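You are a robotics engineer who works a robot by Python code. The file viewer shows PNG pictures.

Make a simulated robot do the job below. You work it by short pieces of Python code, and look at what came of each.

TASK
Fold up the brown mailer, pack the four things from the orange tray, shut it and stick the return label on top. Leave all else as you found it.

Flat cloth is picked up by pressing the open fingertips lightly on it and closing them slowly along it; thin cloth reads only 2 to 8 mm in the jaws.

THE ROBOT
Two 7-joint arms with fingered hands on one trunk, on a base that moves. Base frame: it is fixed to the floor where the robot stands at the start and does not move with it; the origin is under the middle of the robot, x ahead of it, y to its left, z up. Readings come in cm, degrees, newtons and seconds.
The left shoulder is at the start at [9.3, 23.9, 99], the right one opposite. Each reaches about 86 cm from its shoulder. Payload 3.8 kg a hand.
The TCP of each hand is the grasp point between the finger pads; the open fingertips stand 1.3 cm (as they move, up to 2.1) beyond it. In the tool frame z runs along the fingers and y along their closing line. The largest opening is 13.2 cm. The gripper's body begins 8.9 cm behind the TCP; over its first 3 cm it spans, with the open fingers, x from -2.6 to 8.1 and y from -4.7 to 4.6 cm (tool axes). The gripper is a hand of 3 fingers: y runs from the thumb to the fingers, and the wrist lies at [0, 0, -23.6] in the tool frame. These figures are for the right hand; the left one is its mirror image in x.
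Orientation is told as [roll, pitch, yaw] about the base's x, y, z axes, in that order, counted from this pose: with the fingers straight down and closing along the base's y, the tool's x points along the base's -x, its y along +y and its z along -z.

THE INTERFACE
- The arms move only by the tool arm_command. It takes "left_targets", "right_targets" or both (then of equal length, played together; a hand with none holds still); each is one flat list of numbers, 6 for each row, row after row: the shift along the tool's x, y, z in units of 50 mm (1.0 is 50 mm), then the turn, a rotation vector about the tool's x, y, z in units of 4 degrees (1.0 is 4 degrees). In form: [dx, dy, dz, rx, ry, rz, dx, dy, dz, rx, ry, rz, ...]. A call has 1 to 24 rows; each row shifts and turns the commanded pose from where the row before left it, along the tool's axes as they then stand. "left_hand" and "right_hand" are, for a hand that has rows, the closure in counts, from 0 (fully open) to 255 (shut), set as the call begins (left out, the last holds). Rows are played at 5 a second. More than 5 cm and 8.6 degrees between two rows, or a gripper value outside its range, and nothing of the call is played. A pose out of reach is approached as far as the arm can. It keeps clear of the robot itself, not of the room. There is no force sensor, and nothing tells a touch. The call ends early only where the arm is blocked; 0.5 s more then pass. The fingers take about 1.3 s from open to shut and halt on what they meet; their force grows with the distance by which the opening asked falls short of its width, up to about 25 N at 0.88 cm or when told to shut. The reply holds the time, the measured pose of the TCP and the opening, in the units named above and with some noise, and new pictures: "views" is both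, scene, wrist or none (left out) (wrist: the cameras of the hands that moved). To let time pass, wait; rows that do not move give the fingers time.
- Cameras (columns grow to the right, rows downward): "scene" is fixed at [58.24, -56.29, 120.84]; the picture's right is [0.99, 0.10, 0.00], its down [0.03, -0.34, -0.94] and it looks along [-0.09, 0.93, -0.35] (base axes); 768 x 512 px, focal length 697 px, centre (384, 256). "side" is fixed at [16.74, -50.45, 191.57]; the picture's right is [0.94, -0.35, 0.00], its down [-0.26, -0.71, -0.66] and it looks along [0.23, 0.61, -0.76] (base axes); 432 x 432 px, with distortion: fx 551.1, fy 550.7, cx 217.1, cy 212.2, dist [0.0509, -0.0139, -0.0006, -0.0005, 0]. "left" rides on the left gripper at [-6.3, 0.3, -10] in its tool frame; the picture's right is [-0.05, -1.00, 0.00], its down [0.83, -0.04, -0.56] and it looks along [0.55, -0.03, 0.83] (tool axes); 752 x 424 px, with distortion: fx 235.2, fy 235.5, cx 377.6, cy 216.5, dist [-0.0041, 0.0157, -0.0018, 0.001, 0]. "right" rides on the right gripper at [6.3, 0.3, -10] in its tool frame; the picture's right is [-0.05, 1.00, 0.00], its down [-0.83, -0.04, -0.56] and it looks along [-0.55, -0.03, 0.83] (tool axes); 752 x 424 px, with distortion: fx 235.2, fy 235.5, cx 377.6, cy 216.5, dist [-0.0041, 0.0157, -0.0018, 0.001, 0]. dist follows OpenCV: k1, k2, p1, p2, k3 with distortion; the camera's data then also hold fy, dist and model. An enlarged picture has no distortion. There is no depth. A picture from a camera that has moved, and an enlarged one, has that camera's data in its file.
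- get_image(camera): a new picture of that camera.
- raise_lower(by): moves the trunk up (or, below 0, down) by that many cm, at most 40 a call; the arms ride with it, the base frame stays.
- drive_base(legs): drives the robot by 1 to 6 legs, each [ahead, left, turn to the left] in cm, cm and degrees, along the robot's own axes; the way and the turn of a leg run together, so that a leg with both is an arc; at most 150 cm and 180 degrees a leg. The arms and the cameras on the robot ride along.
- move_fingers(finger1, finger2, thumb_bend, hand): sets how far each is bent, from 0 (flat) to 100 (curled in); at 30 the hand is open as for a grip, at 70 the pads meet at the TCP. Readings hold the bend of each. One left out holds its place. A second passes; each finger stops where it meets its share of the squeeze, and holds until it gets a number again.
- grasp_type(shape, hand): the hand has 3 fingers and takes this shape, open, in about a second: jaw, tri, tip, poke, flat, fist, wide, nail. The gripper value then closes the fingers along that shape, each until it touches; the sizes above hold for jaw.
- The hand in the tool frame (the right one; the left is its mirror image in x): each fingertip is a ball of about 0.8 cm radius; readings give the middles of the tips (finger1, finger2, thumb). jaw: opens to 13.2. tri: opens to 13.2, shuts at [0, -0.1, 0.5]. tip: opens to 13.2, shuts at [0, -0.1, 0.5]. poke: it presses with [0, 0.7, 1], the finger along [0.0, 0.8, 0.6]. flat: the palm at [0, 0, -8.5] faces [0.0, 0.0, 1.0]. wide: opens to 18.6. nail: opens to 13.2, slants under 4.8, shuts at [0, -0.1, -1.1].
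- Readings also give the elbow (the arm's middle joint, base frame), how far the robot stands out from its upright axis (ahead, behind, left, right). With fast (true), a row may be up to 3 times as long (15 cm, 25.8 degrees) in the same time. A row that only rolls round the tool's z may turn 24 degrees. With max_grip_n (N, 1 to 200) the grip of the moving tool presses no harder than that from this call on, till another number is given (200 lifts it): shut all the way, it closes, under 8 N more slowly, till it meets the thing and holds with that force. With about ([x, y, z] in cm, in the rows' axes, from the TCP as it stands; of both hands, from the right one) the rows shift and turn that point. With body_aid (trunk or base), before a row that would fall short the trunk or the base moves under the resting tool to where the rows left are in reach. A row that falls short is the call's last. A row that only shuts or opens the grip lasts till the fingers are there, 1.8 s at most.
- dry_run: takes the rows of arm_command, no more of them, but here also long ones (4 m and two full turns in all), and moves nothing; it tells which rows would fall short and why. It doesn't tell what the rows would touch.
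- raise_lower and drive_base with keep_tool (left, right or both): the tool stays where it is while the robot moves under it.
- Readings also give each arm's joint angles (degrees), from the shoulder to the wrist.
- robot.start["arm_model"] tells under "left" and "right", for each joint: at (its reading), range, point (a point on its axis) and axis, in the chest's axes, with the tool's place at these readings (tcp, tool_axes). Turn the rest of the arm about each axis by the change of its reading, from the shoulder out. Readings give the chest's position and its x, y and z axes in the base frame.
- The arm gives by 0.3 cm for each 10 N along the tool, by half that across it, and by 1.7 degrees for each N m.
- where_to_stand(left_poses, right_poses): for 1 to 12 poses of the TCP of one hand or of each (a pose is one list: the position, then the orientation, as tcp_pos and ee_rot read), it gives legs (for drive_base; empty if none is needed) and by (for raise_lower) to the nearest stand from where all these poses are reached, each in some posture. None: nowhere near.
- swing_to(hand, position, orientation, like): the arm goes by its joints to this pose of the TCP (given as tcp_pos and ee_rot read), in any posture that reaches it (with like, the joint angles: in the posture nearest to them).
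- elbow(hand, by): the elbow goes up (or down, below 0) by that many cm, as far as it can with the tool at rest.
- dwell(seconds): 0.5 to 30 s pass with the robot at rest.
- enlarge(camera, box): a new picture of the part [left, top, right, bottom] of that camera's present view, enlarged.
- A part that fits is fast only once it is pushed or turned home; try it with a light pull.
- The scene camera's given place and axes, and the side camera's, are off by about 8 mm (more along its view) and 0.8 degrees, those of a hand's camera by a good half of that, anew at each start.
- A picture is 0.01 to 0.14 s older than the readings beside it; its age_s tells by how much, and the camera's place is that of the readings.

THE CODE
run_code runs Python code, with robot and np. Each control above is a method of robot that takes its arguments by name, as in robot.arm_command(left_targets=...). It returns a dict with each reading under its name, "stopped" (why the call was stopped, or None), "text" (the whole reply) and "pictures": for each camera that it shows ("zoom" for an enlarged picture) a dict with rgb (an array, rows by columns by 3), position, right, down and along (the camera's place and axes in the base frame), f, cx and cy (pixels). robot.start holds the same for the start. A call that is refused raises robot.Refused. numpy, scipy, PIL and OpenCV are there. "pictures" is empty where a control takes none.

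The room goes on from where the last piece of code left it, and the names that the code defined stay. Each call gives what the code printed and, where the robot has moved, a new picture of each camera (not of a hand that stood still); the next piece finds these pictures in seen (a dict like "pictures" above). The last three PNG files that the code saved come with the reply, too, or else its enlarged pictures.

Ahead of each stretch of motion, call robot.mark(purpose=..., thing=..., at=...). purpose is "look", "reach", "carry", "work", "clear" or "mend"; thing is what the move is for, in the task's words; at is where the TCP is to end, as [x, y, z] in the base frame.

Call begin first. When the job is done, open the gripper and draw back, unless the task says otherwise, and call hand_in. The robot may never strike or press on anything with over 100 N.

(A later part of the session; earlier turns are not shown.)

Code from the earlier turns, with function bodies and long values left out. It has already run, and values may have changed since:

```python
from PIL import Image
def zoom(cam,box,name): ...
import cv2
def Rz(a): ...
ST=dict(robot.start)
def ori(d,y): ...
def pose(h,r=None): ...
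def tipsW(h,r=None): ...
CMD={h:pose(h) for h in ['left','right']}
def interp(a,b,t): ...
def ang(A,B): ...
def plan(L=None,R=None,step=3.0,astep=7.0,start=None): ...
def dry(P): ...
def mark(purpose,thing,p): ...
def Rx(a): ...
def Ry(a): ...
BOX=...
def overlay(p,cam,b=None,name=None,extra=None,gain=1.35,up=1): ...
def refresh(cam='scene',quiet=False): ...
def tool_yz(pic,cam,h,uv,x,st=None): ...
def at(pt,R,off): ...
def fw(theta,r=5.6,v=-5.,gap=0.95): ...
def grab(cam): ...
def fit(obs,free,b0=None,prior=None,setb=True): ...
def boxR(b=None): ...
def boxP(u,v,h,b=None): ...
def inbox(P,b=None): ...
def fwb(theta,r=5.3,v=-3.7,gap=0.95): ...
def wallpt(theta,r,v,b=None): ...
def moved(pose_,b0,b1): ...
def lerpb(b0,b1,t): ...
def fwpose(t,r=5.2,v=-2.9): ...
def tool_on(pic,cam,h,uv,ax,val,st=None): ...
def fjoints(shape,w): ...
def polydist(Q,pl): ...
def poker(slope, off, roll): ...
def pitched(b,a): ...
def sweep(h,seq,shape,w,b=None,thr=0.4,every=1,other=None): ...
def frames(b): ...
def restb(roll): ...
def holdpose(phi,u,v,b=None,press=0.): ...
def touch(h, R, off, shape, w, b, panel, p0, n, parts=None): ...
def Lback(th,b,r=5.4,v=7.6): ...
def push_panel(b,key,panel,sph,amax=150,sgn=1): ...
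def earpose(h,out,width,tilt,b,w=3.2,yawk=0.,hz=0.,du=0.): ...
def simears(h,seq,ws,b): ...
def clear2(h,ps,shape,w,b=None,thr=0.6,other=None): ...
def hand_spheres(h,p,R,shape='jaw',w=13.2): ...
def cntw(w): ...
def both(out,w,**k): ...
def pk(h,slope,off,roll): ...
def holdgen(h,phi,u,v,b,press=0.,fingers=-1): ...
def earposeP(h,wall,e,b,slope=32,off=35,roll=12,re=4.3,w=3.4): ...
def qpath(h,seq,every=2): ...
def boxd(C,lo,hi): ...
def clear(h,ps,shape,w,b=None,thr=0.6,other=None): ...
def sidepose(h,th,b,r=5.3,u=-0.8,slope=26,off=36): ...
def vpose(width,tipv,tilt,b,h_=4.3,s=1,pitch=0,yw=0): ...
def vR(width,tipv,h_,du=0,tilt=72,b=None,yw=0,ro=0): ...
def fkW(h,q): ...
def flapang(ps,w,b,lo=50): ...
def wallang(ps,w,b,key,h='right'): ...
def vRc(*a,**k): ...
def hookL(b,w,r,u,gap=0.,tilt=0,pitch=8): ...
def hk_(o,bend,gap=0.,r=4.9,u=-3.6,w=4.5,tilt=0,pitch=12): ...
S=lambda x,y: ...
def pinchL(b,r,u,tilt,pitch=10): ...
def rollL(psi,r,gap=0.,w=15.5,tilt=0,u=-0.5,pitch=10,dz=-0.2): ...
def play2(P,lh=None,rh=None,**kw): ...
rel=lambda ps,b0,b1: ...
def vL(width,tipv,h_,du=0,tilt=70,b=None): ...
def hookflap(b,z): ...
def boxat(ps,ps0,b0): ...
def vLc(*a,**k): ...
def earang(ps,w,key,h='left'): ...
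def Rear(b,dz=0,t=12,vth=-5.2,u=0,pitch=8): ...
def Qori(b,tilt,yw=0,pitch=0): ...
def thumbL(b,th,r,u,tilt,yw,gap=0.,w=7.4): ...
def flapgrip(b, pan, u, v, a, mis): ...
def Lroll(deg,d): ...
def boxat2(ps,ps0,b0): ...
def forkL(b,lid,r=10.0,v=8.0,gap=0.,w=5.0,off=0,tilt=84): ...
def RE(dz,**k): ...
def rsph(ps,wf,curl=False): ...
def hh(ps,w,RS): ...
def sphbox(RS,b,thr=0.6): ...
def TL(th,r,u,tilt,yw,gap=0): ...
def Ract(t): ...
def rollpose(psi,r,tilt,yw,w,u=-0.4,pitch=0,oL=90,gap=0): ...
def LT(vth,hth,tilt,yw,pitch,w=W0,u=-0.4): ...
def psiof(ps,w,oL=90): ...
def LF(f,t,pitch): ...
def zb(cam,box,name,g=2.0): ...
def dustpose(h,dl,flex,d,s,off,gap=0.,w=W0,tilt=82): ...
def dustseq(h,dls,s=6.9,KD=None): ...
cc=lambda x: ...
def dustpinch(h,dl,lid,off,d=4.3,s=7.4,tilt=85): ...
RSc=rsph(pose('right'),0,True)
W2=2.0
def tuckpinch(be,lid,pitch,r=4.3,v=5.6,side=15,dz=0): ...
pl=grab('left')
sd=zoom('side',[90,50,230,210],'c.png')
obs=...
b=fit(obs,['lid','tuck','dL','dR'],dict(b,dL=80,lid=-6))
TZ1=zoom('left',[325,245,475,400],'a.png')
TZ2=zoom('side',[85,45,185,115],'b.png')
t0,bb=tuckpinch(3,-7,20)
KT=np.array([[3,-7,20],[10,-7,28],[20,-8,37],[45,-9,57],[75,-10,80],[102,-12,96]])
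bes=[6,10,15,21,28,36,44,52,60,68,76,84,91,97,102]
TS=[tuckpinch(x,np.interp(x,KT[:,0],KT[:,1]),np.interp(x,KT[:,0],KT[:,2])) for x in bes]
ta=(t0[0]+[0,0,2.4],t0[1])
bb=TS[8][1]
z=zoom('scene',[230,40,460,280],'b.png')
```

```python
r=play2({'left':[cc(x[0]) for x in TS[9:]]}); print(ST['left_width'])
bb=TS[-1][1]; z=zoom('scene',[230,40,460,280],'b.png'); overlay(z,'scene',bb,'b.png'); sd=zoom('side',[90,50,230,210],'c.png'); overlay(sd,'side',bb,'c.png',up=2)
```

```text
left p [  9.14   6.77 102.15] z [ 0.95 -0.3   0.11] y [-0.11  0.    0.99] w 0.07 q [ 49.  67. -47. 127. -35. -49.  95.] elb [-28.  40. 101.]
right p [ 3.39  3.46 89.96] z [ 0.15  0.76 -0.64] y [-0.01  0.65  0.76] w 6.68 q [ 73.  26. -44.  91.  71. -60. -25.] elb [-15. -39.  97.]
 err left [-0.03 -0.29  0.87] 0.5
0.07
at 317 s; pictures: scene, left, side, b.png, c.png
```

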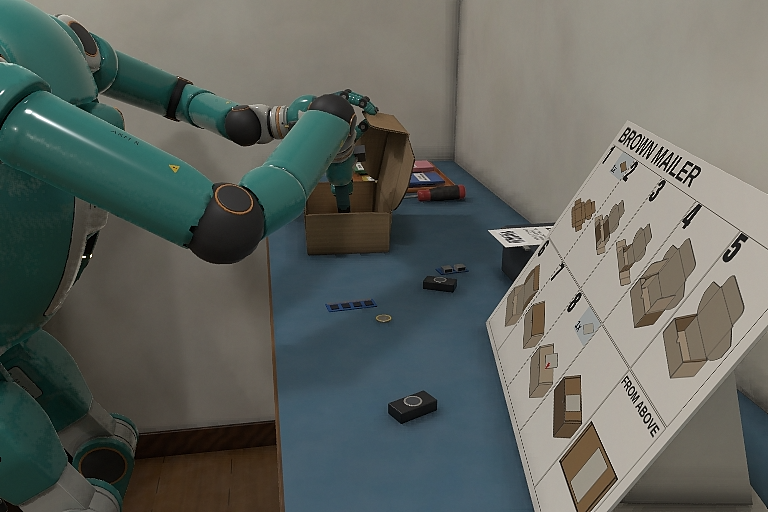

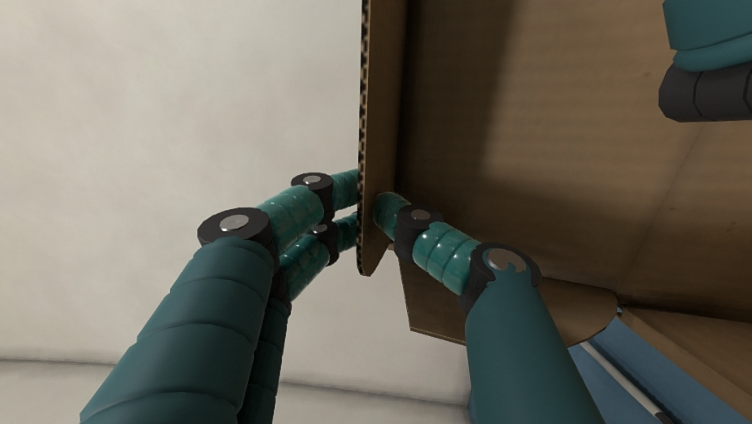

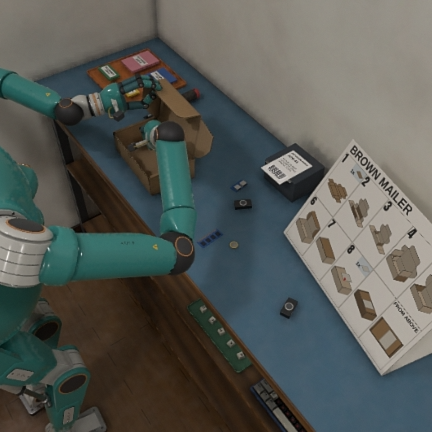

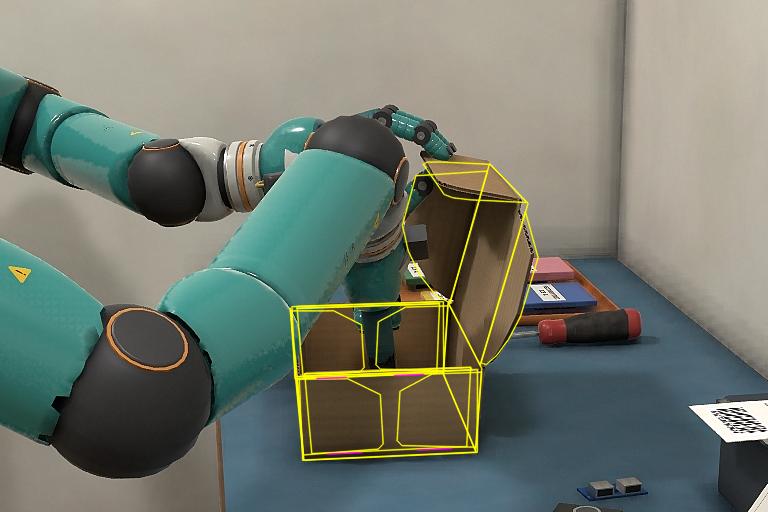

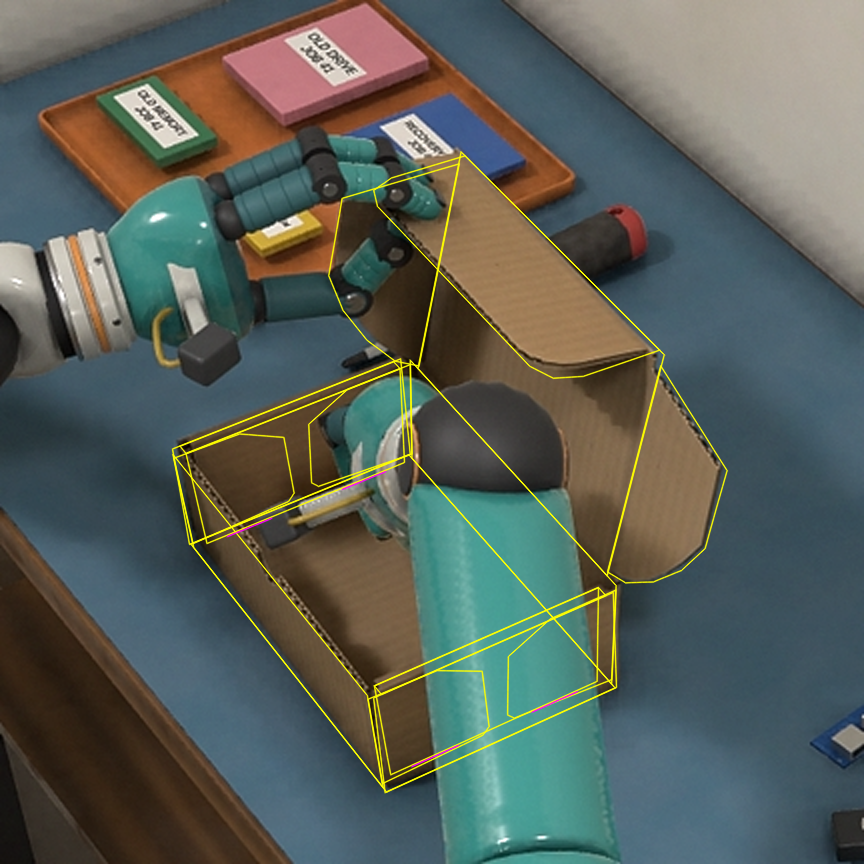

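```python
b.update(tuck=45,lid=-7,dL=78,dR=-4); BOX.update(b)
WH=3.6
def Lhold(dz,t=14,v=4.6,u=-1.0,pitch=22,yw=0):
    R=boxR(b)@Rz(yw)@Rx(-t)@Ry(-pitch)@ori([0,0,-1],[0,-1,0]); J=fjoints('wide',WH)
    return at(boxP(u,v,0.94+dz,b),R,[0,-J[3,0],J[3,1]-0.1])
hL=Lhold(0); C,r_,N=hand_spheres('left',*hL,'wide',WH); Q=inbox(C,b); print({n:q.round(1).tolist() for n,q in zip(N,Q) if 'tip' in n})
print(clear('left',hL,'wide',WH,b,1.5),hh(hL,WH,RSc))
for t,v in ((6,5.5),(10,5.5),(14,6.0),(20,6.0)):
    x=Lhold(0,t,v); print(t,v,clear('left',x,'wide',WH,b,1.2),hh(x,WH,RSc))
    out=[]
    for dl,l,o in ((10,0,24),(45,0,64),(80,0,84),(96,0,91)):
        ps,bb=dustpinch('right',dl,l,o,d=4.2); out.append(hh(x,WH,hand_spheres('right',*ps,'wide',0.3)))
    for dl,l,d,o in ((98,-1,4.15,82),(120,-8,4.0,61),(139,-14,3.85,49)):
        ps,bb=dustpose('right',dl,l,d,7.4,o,w=W2,tilt=85); out.append(hh(x,WH,hand_spheres('right',*ps,'wide',W2)))
    print('   ',out)
```

```text
{'f1_tip': [-2.1, -0.6, 1.7], 'f2_tip': [0.2, -0.4, 2.5], 'th_tip': [-1.0, 4.6, 0.9]}
{'base': ('th_tip', -0.09), 'eFL': ('th_m', 1.41), 'bL': ('th_p', 1.45), 'iL': ('th_m', 1.06), 'table': ('th_tip', 0.22)} (-1.2, 'f2_m', 'f1_tip')
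6 5.5 {'base': ('th_tip', -0.09), 'eFL': ('th_m', 1.04), 'iL': ('th_m', 0.69), 'table': ('th_tip', 0.22)} (-0.8, 'f2_m', 'f1_tip')
    [(13.8, 'f2_m', 'th_d'), (9.8, 'palm', 'th_m'), (6.0, 'palm', 'th_m'), (4.6, 'palm', 'th_p'), (4.8, 'palm', 'th_m'), (5.7, 'palm', 'th_m'), (6.8, 'palm', 'th_m')]
10 5.5 {'base': ('th_tip', -0.09), 'eFL': ('th_m', 0.77), 'oL': ('th_m', 1.12), 'bL': ('th_p', 0.9), 'iL': ('th_m', 0.42), 'table': ('th_tip', 0.22)} (-1.3, 'f2_m', 'f1_tip')
    [(13.9, 'f2_m', 'th_d'), (10.4, 'f2_m', 'th_m'), (6.7, 'palm', 'th_m'), (5.2, 'palm', 'th_p'), (5.3, 'palm', 'th_m'), (6.2, 'palm', 'th_m'), (7.3, 'palm', 'th_m')]
14 6.0 {'base': ('th_tip', -0.09), 'eFL': ('th_m', 0.01), 'oL': ('th_m', 0.36), 'bL': ('th_p', 0.1), 'iL': ('th_m', -0.34), 'table': ('th_tip', 0.22)} (-1.1, 'f2_m', 'f1_d')
    [(14.5, 'f2_m', 'th_d'), (10.9, 'f2_m', 'th_m'), (7.7, 'f2_p', 'th_m'), (6.4, 'palm', 'th_p'), (6.3, 'palm', 'th_m'), (7.2, 'palm', 'th_m'), (8.3, 'palm', 'th_m')]
20 6.0 {'base': ('th_tip', -0.09), 'eFL': ('th_m', -0.35), 'oL': ('th_m', -0.0), 'bL': ('th_p', -0.22), 'iL': ('th_m', -0.7), 'table': ('th_tip', 0.22)} (-1.0, 'f2_m', 'f1_d')
    [(14.8, 'f2_m', 'th_d'), (11.1, 'f2_m', 'th_m'), (7.9, 'f2_m', 'th_m'), (6.7, 'f2_m', 'th_m'), (7.1, 'f2_p', 'th_m'), (8.2, 'f2_m', 'th_d'), (8.6, 'f2_m', 'th_d')]
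at 317 s; pictures: none, as the robot has not moved
```

```python
WH=6.0
def Lhold(press,v=2.0,u=-0.8,pitch=20,b_=None):
    b_=b_ or b; J=fjoints('wide',WH); OP=np.array([[-1.2,J[3,0],0.52],[1.2,J[3,0],0.52],[0,-J[3,0]-0.05,0.4]]); best=None
    for ro in np.linspace(-8,8,65):
        R=boxR(b_)@Rx(ro)@Ry(-pitch)@ori([0,0,-1],[0,-1,0]); zz=(OP@R.T)[:,2]; d=abs(zz[:2].min()-zz[2])
        if best is None or d<best[0]: best=(d,R,zz.min())
    _,R,zm=best; p=boxP(u,v,0,b_); p[2]=82.34+0.8-zm-press; return p,R
def joinp(*Ps): return {h:sum([P[h] for P in Ps],[]) for h in Ps[0]}
def path(start,way,ns):
    out=[];cur=start
    for w,n in zip(way,ns): out+=[interp(cur,w,(i+1)/n) for i in range(n)]; cur=w
    return out
def rowchk(start,seq):
    s=[start]+seq; return round(max(np.linalg.norm(s[i+1][0]-s[i][0]) for i in range(len(seq))),1),round(max(ang(s[i][1],s[i+1][1]) for i in range(len(seq))),1)
l0=CMD['left']; r0=CMD['right']; hL=Lhold(0)
l1=(l0[0]+[-1.0,0.2,1.2],l0[1]); l2=(l0[0]+[-5.5,0.8,2.2],interp(l0,hL,0.1)[1])
LA=path(l0,[l0,l1,l2],[1,1,2]); r1_=(r0[0]+[0,-0.2,2.2],r0[1]); RA=[r0,r0,r0,r1_]
l3=(boxP(-2.5,5.0,17.5,b),interp(l0,hL,0.62)[1]); l4=Lhold(-8.5); l5=Lhold(-1.2); l6=Lhold(0.95)
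LB=path(l2,[l3,l4,l5,l6],[8,6,3,2])
gR,bbR=dustpinch('right',-3,-7,16,d=4.3); gpre=(gR[0]+boxR(b)@[-0.4,-4.6,0.2],gR[1])
ra=(boxP(-1.5,-6.5,16.5,b),interp(r1_,gR,0.25)[1]); rb=(boxP(1.5,-17.0,16,b),interp(r1_,gR,0.68)[1])
RB=path(r1_,[ra,rb,gpre,gpre],[4,6,5,4])
print(rowchk(l0,LA+LB),rowchk(r0,RA+RB),len(LB),len(RB))
sweep('left',LB,'wide',WH,b,thr=1.8); print('R'); sweep('right',RB,'wide',[14,11,8,5]+[3.6]*20,b,thr=2.0)
print([hh(x,WH,hand_spheres('right',*y,'wide',3.6))[0] for x,y in zip(LB,RB)])
qpath('left',LA+LB); qpath('right',RA+RB); dry({'left':LA+LB,'right':RA+RB})
```

```text
(np.float64(2.4), np.float64(6.6)) (np.float64(2.8), np.float64(8.1)) 19 19
   left 16 {'base': ('th_tip', 1.06), 'eFL': ('th_m', 1.77), 'bL': ('th_m', 1.39), 'iL': ('th_m', 1.38), 'table': ('th_tip', 1.37)}
   left 17 {'base': ('th_tip', -0.01), 'eFL': ('th_m', 1.73), 'bL': ('th_m', 1.68), 'iL': ('th_m', 1.38), 'table': ('th_tip', 0.3)}
   left 18 {'base': ('f1_tip', -0.91), 'F': ('f1_p', 1.4), 'eFL': ('th_m', 1.73), 'iL': ('th_m', 1.38), 'table': ('th_tip', -0.78)}
R
   right 12 {'dR': ('f1_tip', 1.75)}
[4.4, 5.9, 5.7, 6.5, 7.5, 9.0, 10.7, 12.5, 14.0, 14.8, 14.4, 14.2, 13.9, 13.8, 14.7, 15.2, 16.0, 16.5, 17.0]
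left q min [ 48.  61. -84. 114. -36. -71. -13.] max [101.  94. -47. 141.  74. -37.  96.] err 0.0 elbow z min 101.0 v ext 44.0
right q min [ 51.  26. -44.  86.  71. -65. -26.] max [ 72.  42. -14. 102. 111. -55.  38.] err 0.0 elbow z min 93.0 v ext 51.0
every row is in reach
left fingertips at the last pose, as now bent (base frame): [[38.5, 63.5, 82.3], [40.6, 64.1, 83.2], [39.2, 65.1, 82.8]]
right fingertips at the last pose, as now bent (base frame): [[50.5, 42.8, 98.4], [50.0, 42.5, 96.1], [42.7, 45.2, 98.4]]
at 317 s; pictures: scene, side
```

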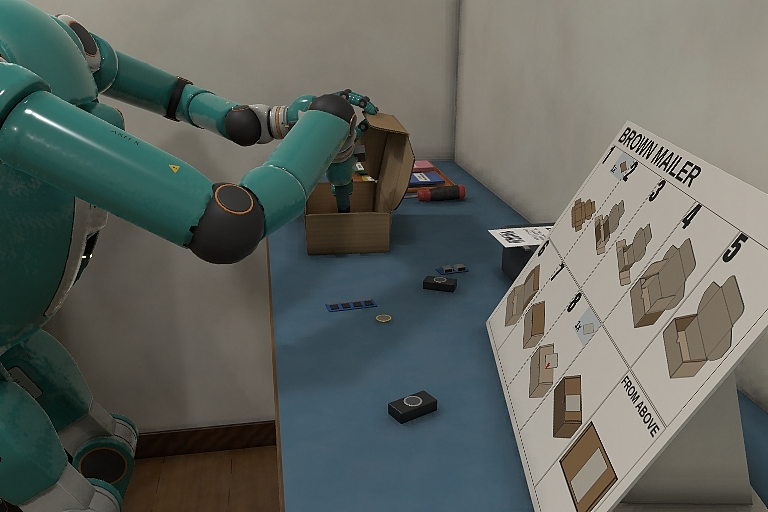

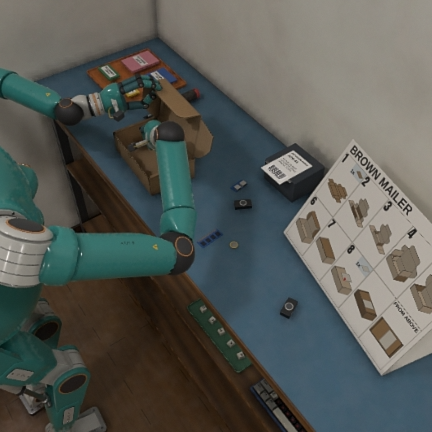

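```python
mark('clear','tuck flap',l2[0])
r=play2({'left':LA,'right':RA},lh=cntw(WH))
z=zoom('scene',[230,40,460,280],'b.png'); overlay(z,'scene',b,'b.png'); sd=zoom('side',[90,50,230,210],'c.png'); overlay(sd,'side',b,'c.png',up=2)
rup=(r1_[0]+[-0.9,-0.6,5.6],interp(r1_,gR,0.1)[1]); ra=(boxP(-1.5,-6.5,17.5,b),interp(r1_,gR,0.3)[1]); rb=(boxP(1.5,-17.0,16.5,b),interp(r1_,gR,0.7)[1])
RB=path(r1_,[rup,ra,rb,gpre,gpre],[2,3,6,5,3]); print(rowchk(r1_,RB))
sweep('right',RB,'wide',[18.5,18.5,16,13,10,7]+[3.6]*20,b,thr=2.0)
print([hh(x,WH,hand_spheres('right',*y,'wide',6))[0] for x,y in zip(LB,RB)])
```

```text
left p [  3.8    7.81 103.77] z [ 0.93 -0.37 -0.02] y [-0.04 -0.14  0.99] w 6.0 q [ 50.  81. -47. 140. -22. -50.  89.] elb [-30.  44. 108.]
right p [ 3.38  3.24 91.55] z [ 0.14  0.77 -0.63] y [-0.    0.63  0.78] w 6.77 q [ 73.  27. -42.  92.  72. -60. -24.] elb [-15. -39.  98.]
 err left [ 0.12 -0.05  0.29] 0.2
 err right [-0.07 -0.14  0.09] 0.2
(np.float64(2.9), np.float64(7.5))
   right 13 {'dR': ('f1_tip', 1.77)}
[1.7, 1.5, 1.8, 3.1, 4.9, 6.7, 8.6, 10.7, 12.3, 13.1, 13.7, 13.4, 13.2, 12.5, 13.3, 14.6, 15.4, 15.9, 16.4]
at 320 s; pictures: scene, right, left, side, b.png, c.png
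```

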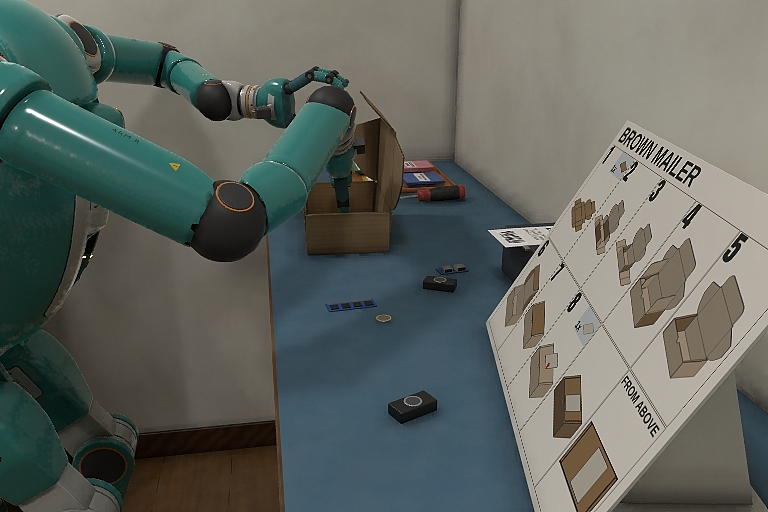

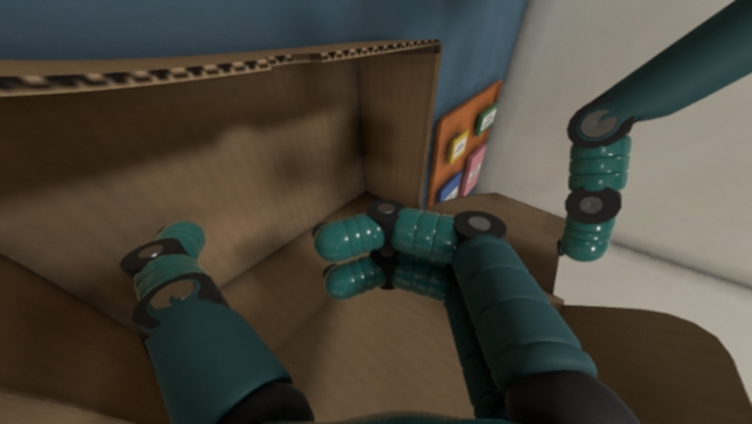

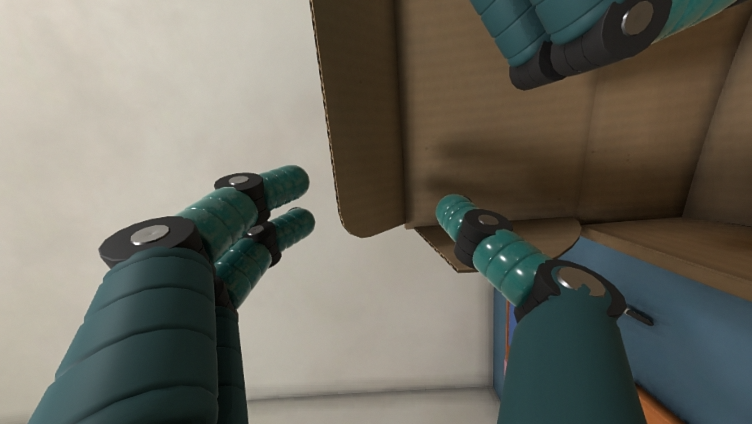

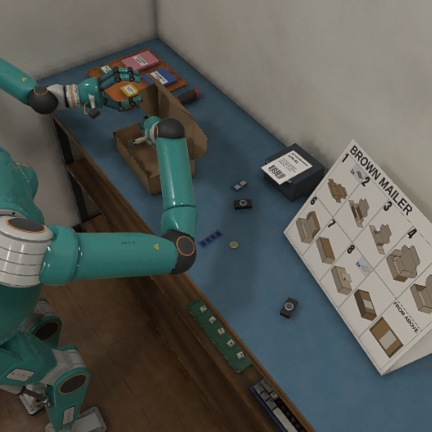

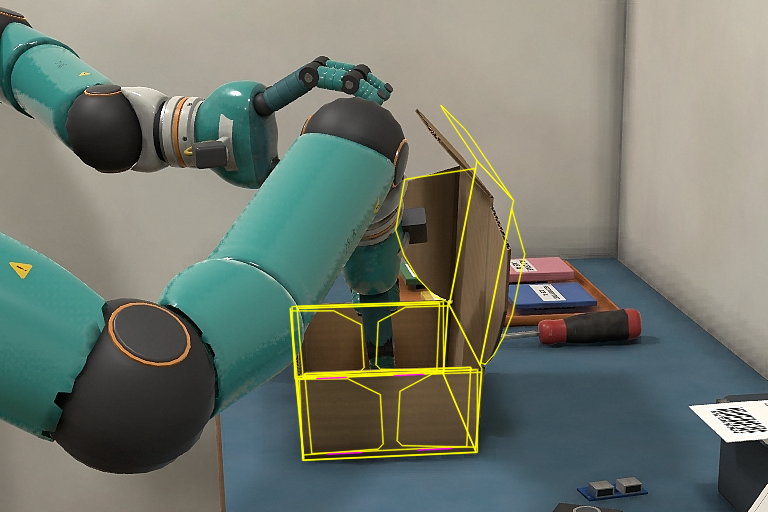

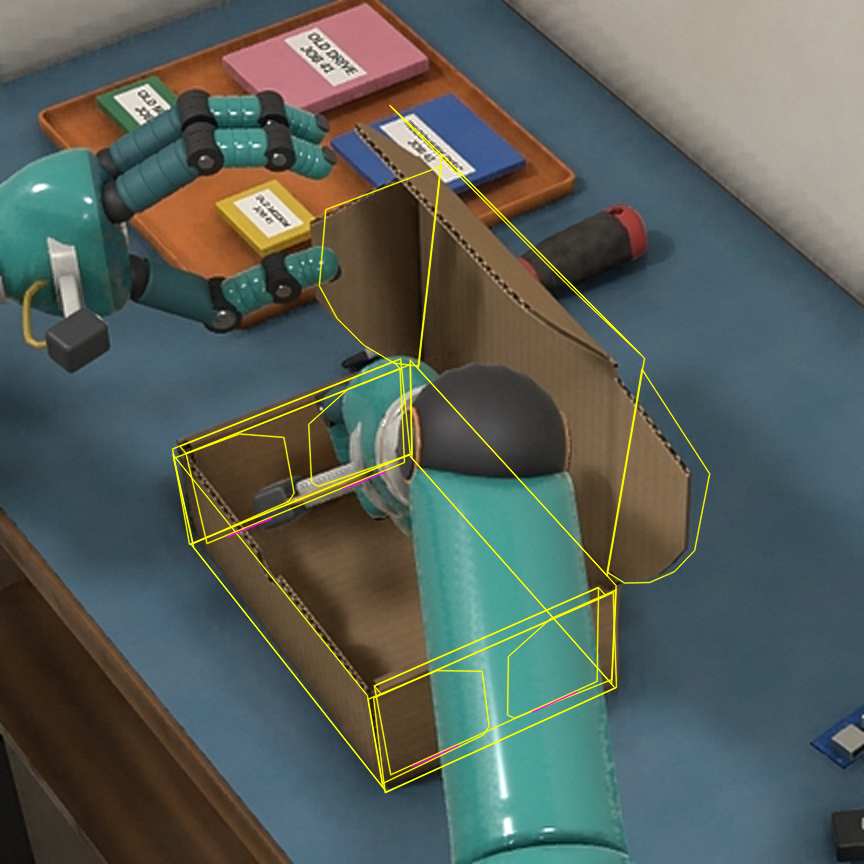

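```python
b.update(lid=-0.5,tuck=48,dL=73,dR=-4); BOX.update(b)
l3=(boxP(-3.0,8.0,18.5,b),interp(l0,hL,0.5)[1])
LB=path(l2,[l3,l4,l5,l6],[6,8,3,2])
gR,bbR=dustpinch('right',-3,-0.5,16,d=4.3); gpre=(gR[0]+boxR(b)@[-0.3,-4.6,0.2],gR[1])
rup=(r1_[0]+[-1.6,-1.4,5.4],interp(r1_,gR,0.1)[1]); ra=(boxP(-2.5,-7.5,17.3,b),interp(r1_,gR,0.3)[1]); rb=(boxP(0.0,-17.5,16.5,b),interp(r1_,gR,0.7)[1])
RB=path(r1_,[rup,ra,rb,gpre,gpre],[2,3,6,5,3]); print(rowchk(r1_,RB),rowchk(l2,LB))
sweep('right',RB,'wide',[18.5,18.5,16,13,10,7]+[3.6]*20,b,thr=1.8); print('L'); sweep('left',LB[:16],'wide',WH,b,thr=1.8)
cl=[hh(x,WH,hand_spheres('right',*y,'wide',6))[0] for x,y in zip(LB,RB)]; print(cl)
assert min(cl)>2.2
cLh=np.array([-0.1,0.1,-0.25]); LB=[(p+cLh*min(1,i/10),R) for i,(p,R) in enumerate(LB)]
mark('reach','right dust flap',gR[0])
r=play2({'left':LB,'right':RB},rh=cntw(3.6)); print(inbox(tipsW('left'),b))
pr=grab('right'); overlay(pr,'right',b,'a.png',up=2); pl=grab('left'); overlay(pl,'left',b,'c.png',up=2)
```

```text
(np.float64(2.9), np.float64(7.2)) (np.float64(2.4), np.float64(6.8))
   right 1 {'tuck': ('f2_d', 1.7)}
   right 2 {'tuck': ('f2_d', 1.4)}
   right 3 {'tuck': ('f2_d', 1.68)}
L
[2.5, 3.1, 3.8, 5.6, 8.1, 10.1, 11.3, 12.4, 13.6, 14.6, 15.0, 14.2, 13.6, 12.6, 13.1, 14.2, 15.1, 15.5, 16.0]
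left p [ 2.3   3.21 83.99] z [ 0.35 -0.06 -0.93] y [-0.04 -1.    0.05] w 6.0 q [ 95.  61. -84. 115.  63. -68.  -9.] elb [-16.  32. 114.]
right p [  9.72 -17.95  96.54] z [ 0.3   0.95 -0.11] y [ 0.95 -0.31 -0.07] w 3.58 q [ 48.  37. -11.  89. 109. -55.  33.] elb [-24. -49.  91.]
 err left [ 0.13 -0.32  1.41] 1.2
 err right [-0.14 -0.12  0.04] 0.3
[[-1.64 -2.13  1.13]
 [ 0.57 -1.99  1.98]
 [-0.56  5.67  1.09]]
at 325 s; pictures: scene, right, left, side, a.png, c.png
```

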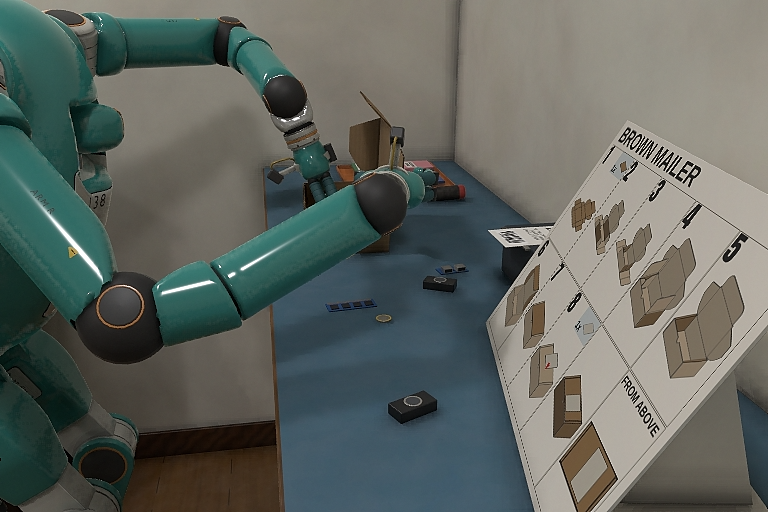

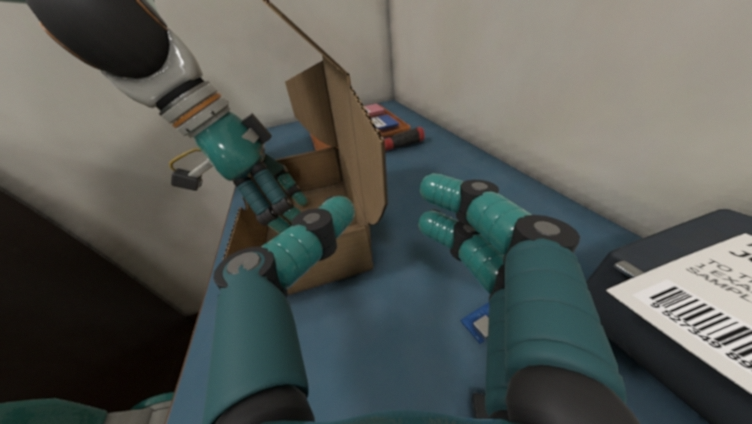

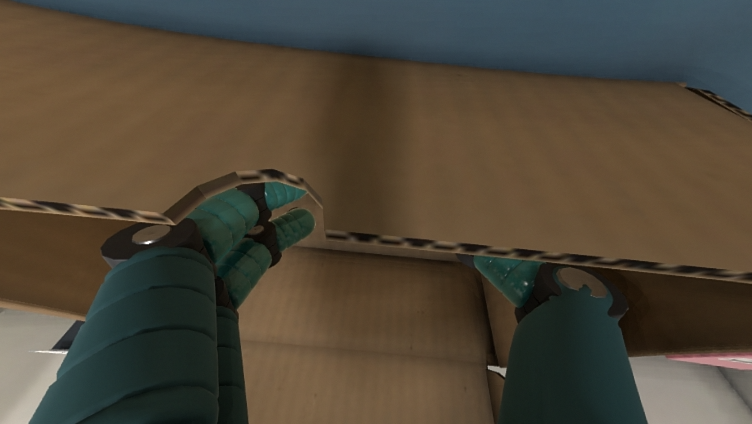

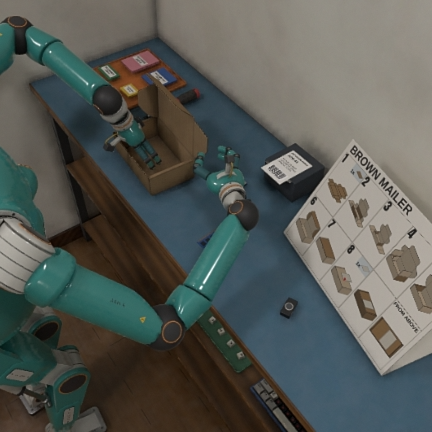

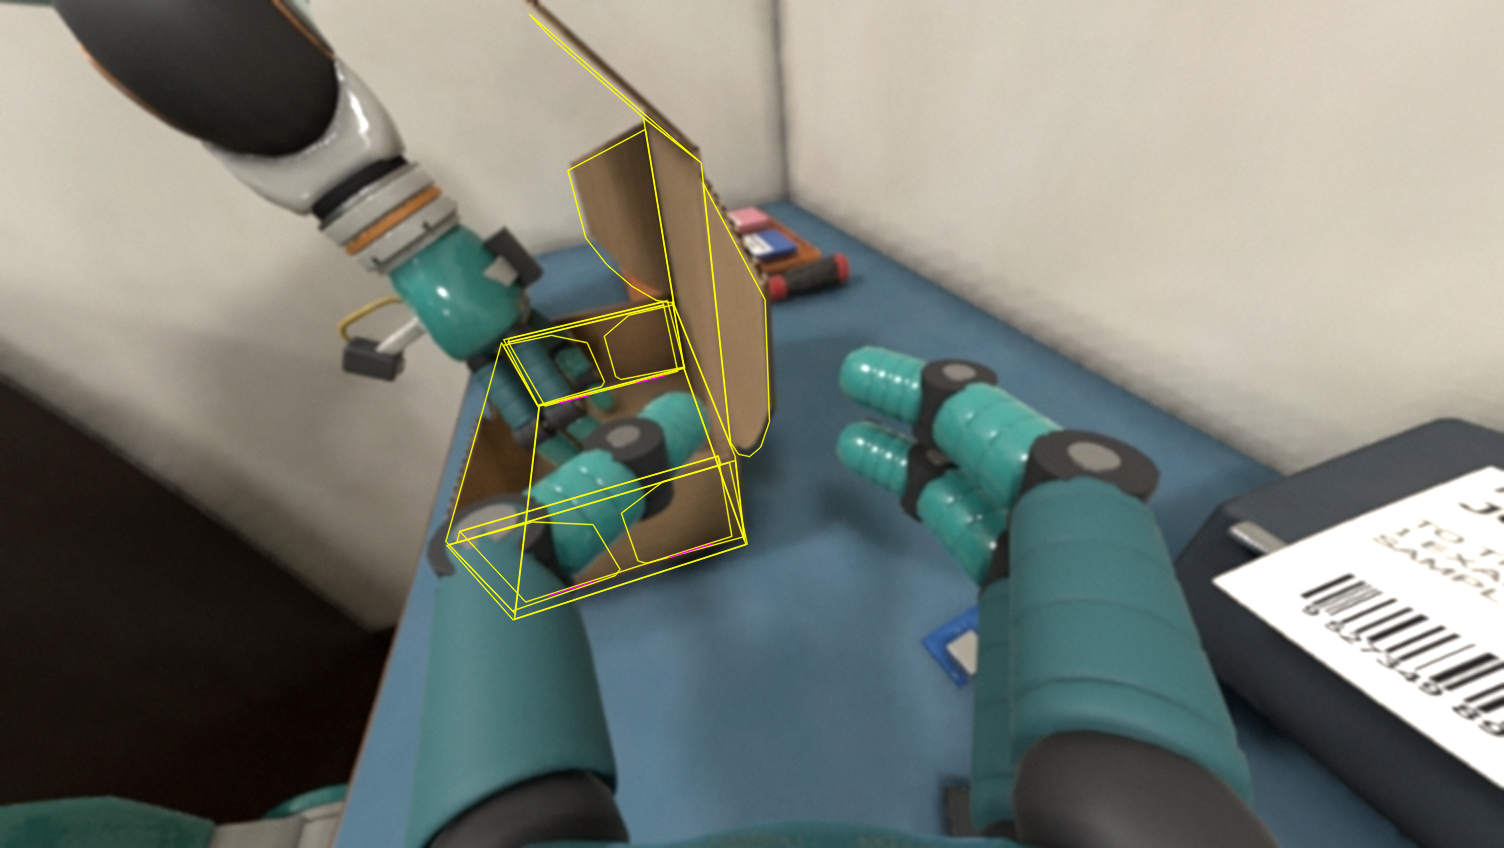

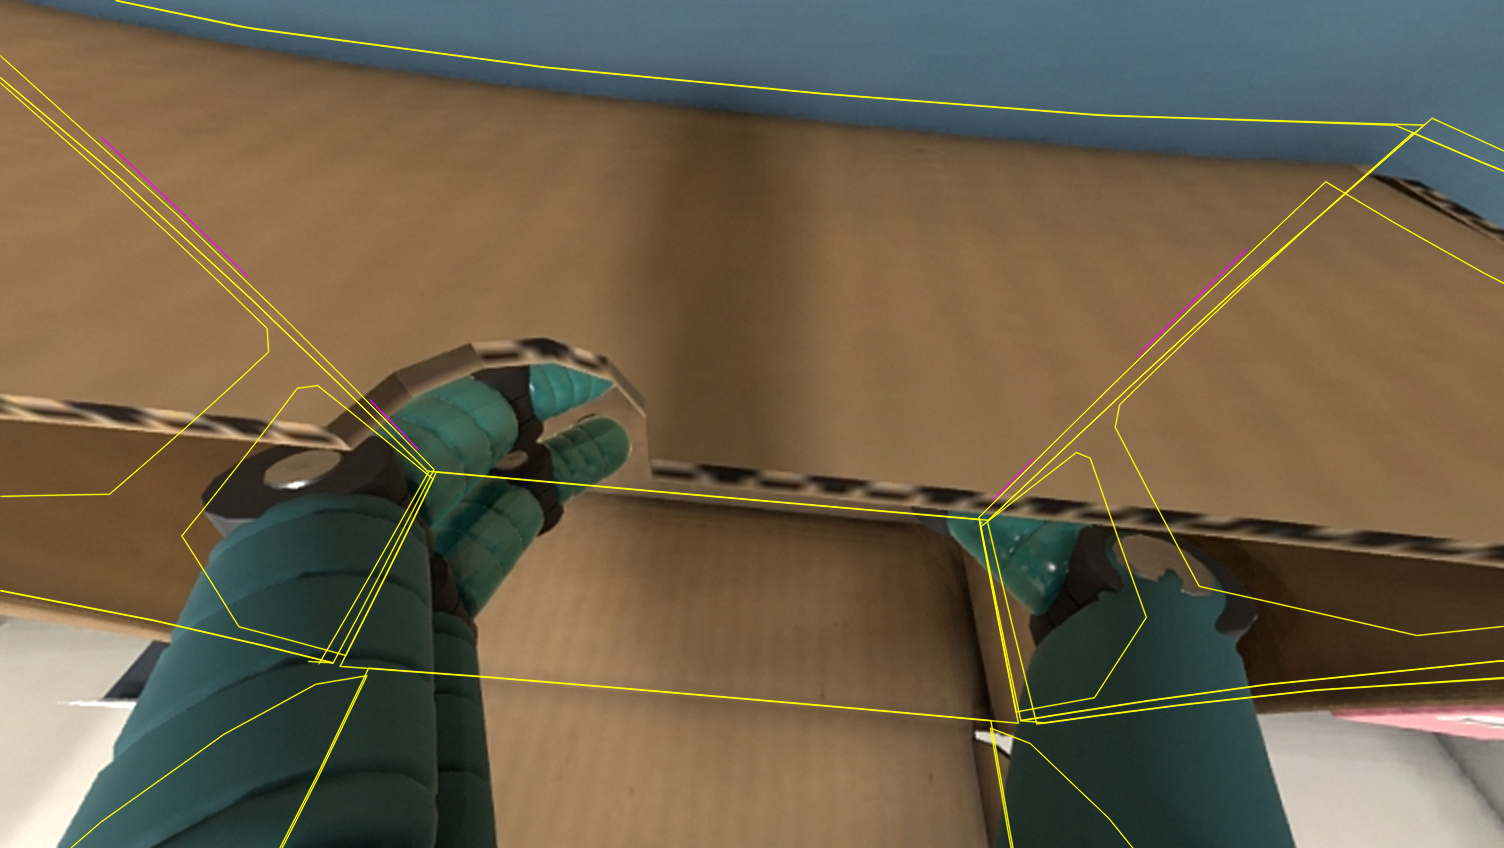

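```python
cR=np.array([0.15,0.12,-0.05]); cr=lambda x:(x[0]+cR,x[1])
lE=(CMD['left'][0]+[0,0,0.4],CMD['left'][1])
gR,_=dustpinch('right',-3,-0.5,18,d=4.3)
P=plan([lE],[cr(gR)],step=1.6); r=play2(P,rh=cntw(2.0),quiet=True)
r=play2({'right':[CMD['right']]},rh=255,quiet=True); print(ST['right_width'],ST['right_fingertips'])
KFR=np.array([[-3,-0.5,18],[5,-0.5,28],[14,0,38],[24,0,47],[45,0,63],[72,0,79],[96,0,91]])
FR=[dustpinch('right',x,np.interp(x,KFR[:,0],KFR[:,1]),np.interp(x,KFR[:,0],KFR[:,2]),d=4.25) for x in (1,6,12,18,25,33,42,51,60,69,78,87,96)]
LSp=hand_spheres('left',*pose('left'),'wide',WH)
def hhR(ps,w): return hh(pose('left'),WH,hand_spheres('right',*ps,'wide',w))
print([hhR(x[0],0.3)[0] for x in FR]); dry({'right':[cr(x[0]) for x in FR]})
assert min(hhR(x[0],0.3)[0] for x in FR)>1.2
mark('work','right dust flap',FR[-1][0][0])
r=play2({'right':[cr(x[0]) for x in FR]}); print(ST['right_width'])
bb=FR[-1][1]; pr=grab('right'); overlay(pr,'right',bb,'a.png',up=2); sd=zoom('side',[90,50,230,210],'c.png'); overlay(sd,'side',bb,'c.png',up=2)
```

```text
0.03 [[1.27, 0.68, 0.43], [-1.19, 0.79, 0.46], [0.01, -0.65, 0.35]]
[12.8, 12.4, 11.9, 11.5, 10.9, 9.9, 8.7, 7.7, 6.6, 5.6, 4.7, 3.9, 3.0]
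every row is in reach
right fingertips at the last pose, as now bent (base frame): [[46.0, 54.0, 97.7], [45.7, 53.8, 95.3], [45.4, 55.3, 96.6]]
left p [ 2.3   3.2  83.93] z [ 0.35 -0.07 -0.93] y [-0.04 -1.    0.06] w 6.0 q [ 95.  61. -84. 115.  64. -68. -10.] elb [-16.  32. 114.]
right p [ 5.73 -8.3  96.67] z [ 0.99 -0.07 -0.15] y [-0.07 -1.   -0.  ] w 0.0 q [ 36. -11. -35. 111. -56. -67. 130.] elb [-35. -25.  83.]
 err right [-0.07 -0.57  0.08] 1.0
0.0
at 332 s; pictures: scene, right, side, a.png, c.png
```

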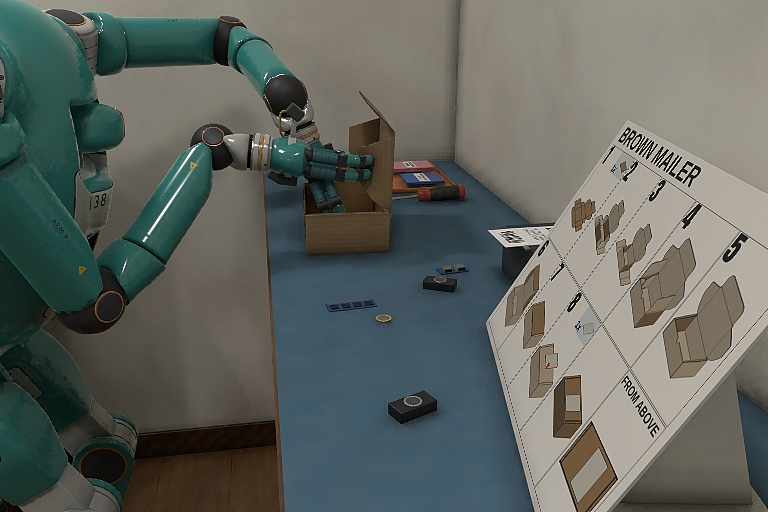

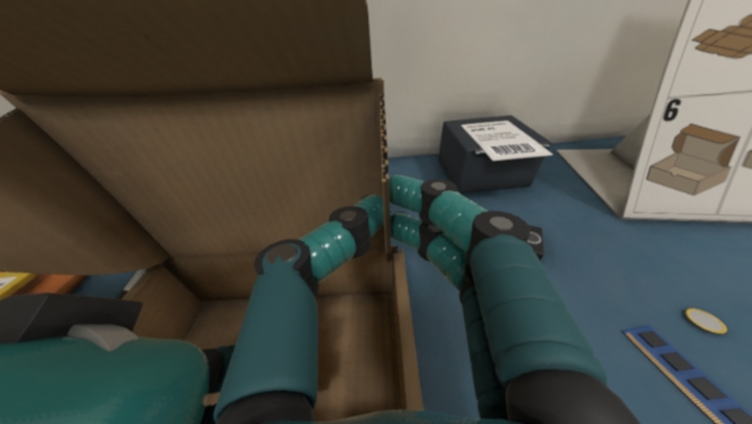

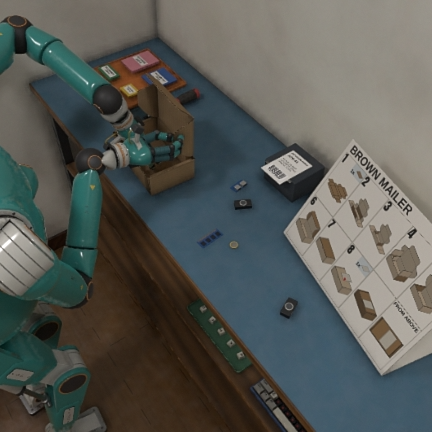

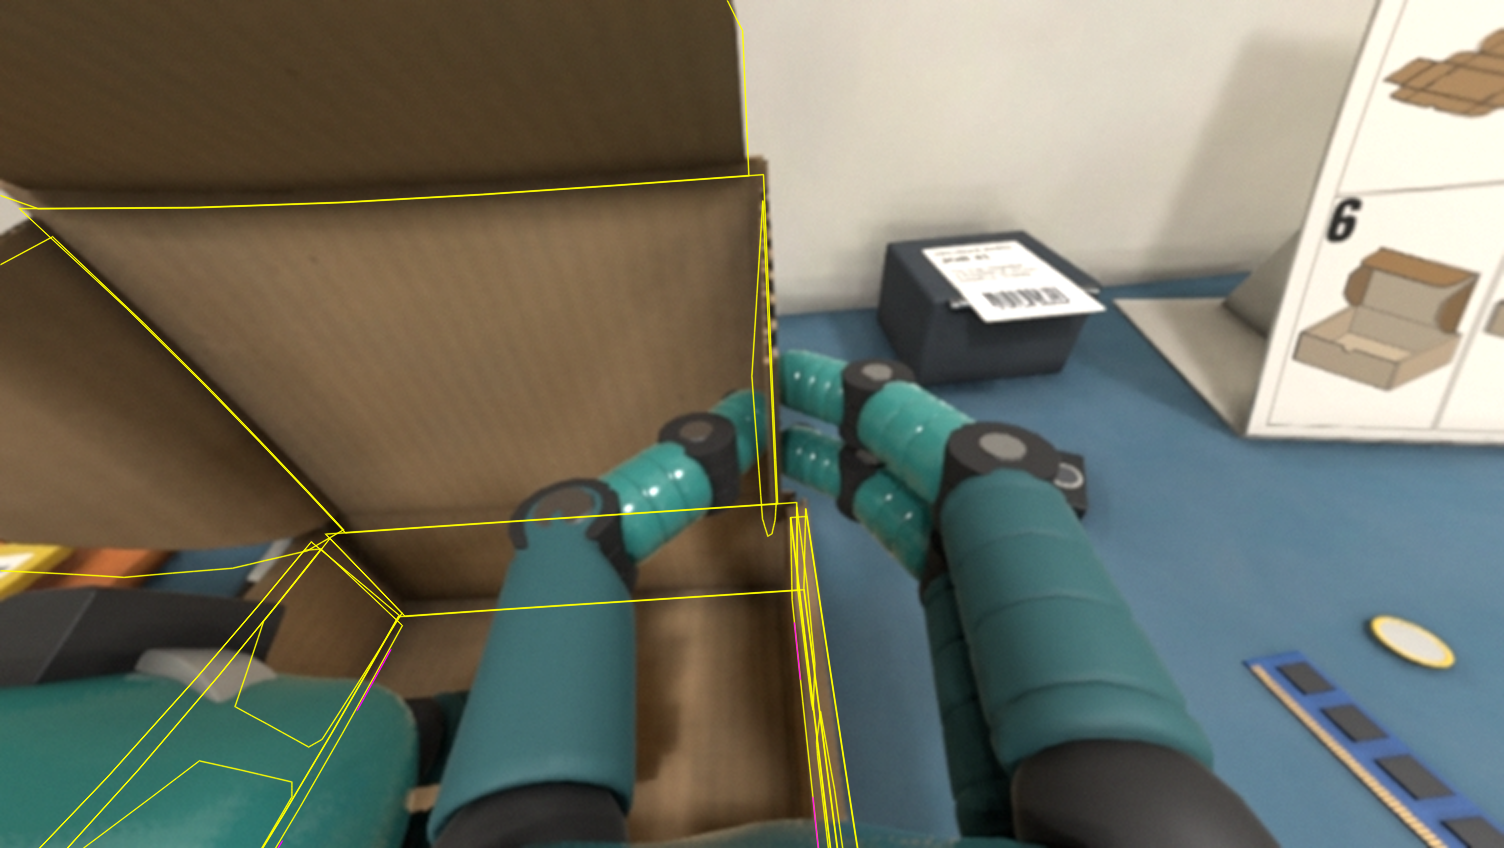

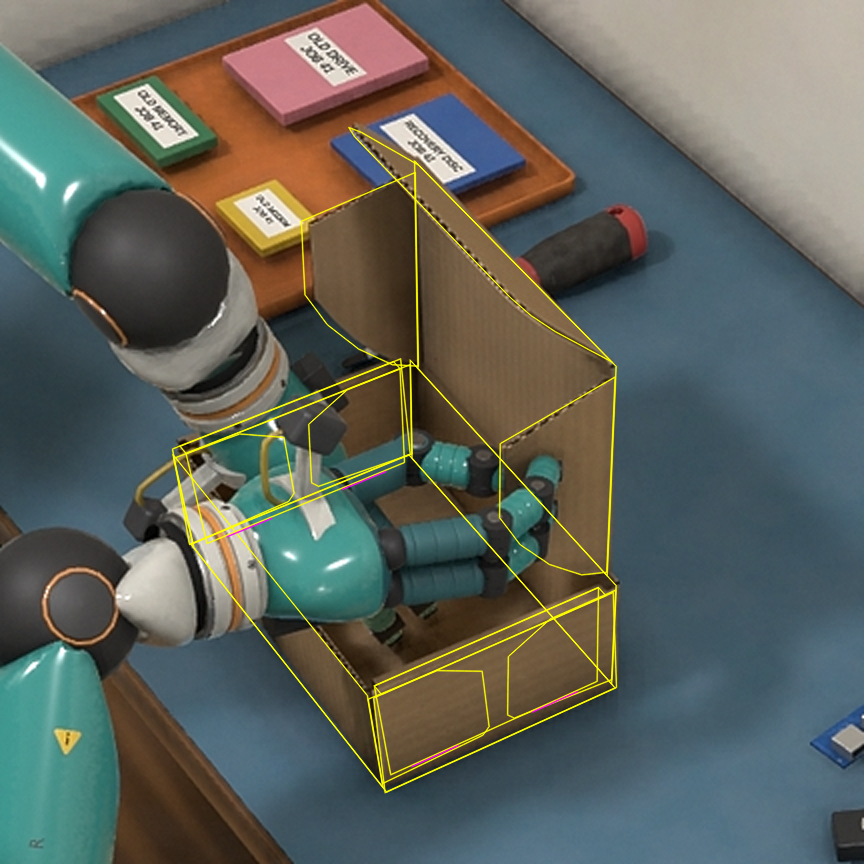

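```python
T3=inbox(tipsW('right'),b); print(T3); F=frames(dict(b,lid=0,dR=90))['dR']; print((tipsW('right')-F[:3,3])@F[:3,:3])
GR=[dustpose('right',x,l,d,7.4,o,w=W2,tilt=85) for x,l,d,o in ((95,0,4.15,85),(98,-1,4.1,79),(104,-3,4.05,73),(112,-5,4.0,66),(120,-8,3.95,60),(127,-10,3.9,56),(134,-12,3.85,52),(141,-15,3.8,49),(148,-18,3.75,49),(154,-21,3.7,49))]
print([hhR(x[0],W2)[0] for x in GR]); dry({'right':[cr(x[0]) for x in GR]})
r=play2({'right':[cr(x[0]) for x in GR]},rh=cntw(W2)); print(ST['right_width'])
bb=GR[-1][1]; pr=grab('right'); overlay(pr,'right',bb,'a.png',up=2); sd=zoom('side',[90,50,230,210],'c.png'); overlay(sd,'side',bb,'c.png',up=2)
```

```text
[[  3.68 -10.2   15.62]
 [  3.33 -10.31  13.17]
 [  3.46  -8.85  14.38]]
[[ 22.07 -13.7   -0.6 ]
 [ 19.6  -13.88  -0.71]
 [ 20.82 -13.83   0.75]]
[2.3, 2.5, 2.7, 2.9, 3.4, 3.7, 4.0, 4.5, 4.8, 5.2]
every row is in reach
right fingertips at the last pose, as now bent (base frame): [[49.2, 58.9, 98.0], [48.4, 58.5, 95.7], [47.7, 59.5, 97.1]]
left p [ 2.31  3.23 83.93] z [ 0.35 -0.07 -0.93] y [-0.04 -1.    0.06] w 6.01 q [ 95.  61. -84. 115.  64. -68. -10.] elb [-16.  32. 114.]
right p [ 9.24 -4.45 97.07] z [ 0.71  0.63 -0.31] y [ 0.6  -0.78 -0.2 ] w 1.96 q [ 51.  15. -23. 112.  22. -59. 111.] elb [-24. -38.  87.]
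 err right [-0.33 -0.05 -0.04] 0.2
1.96
at 334 s; pictures: scene, right, side, a.png, c.png
```

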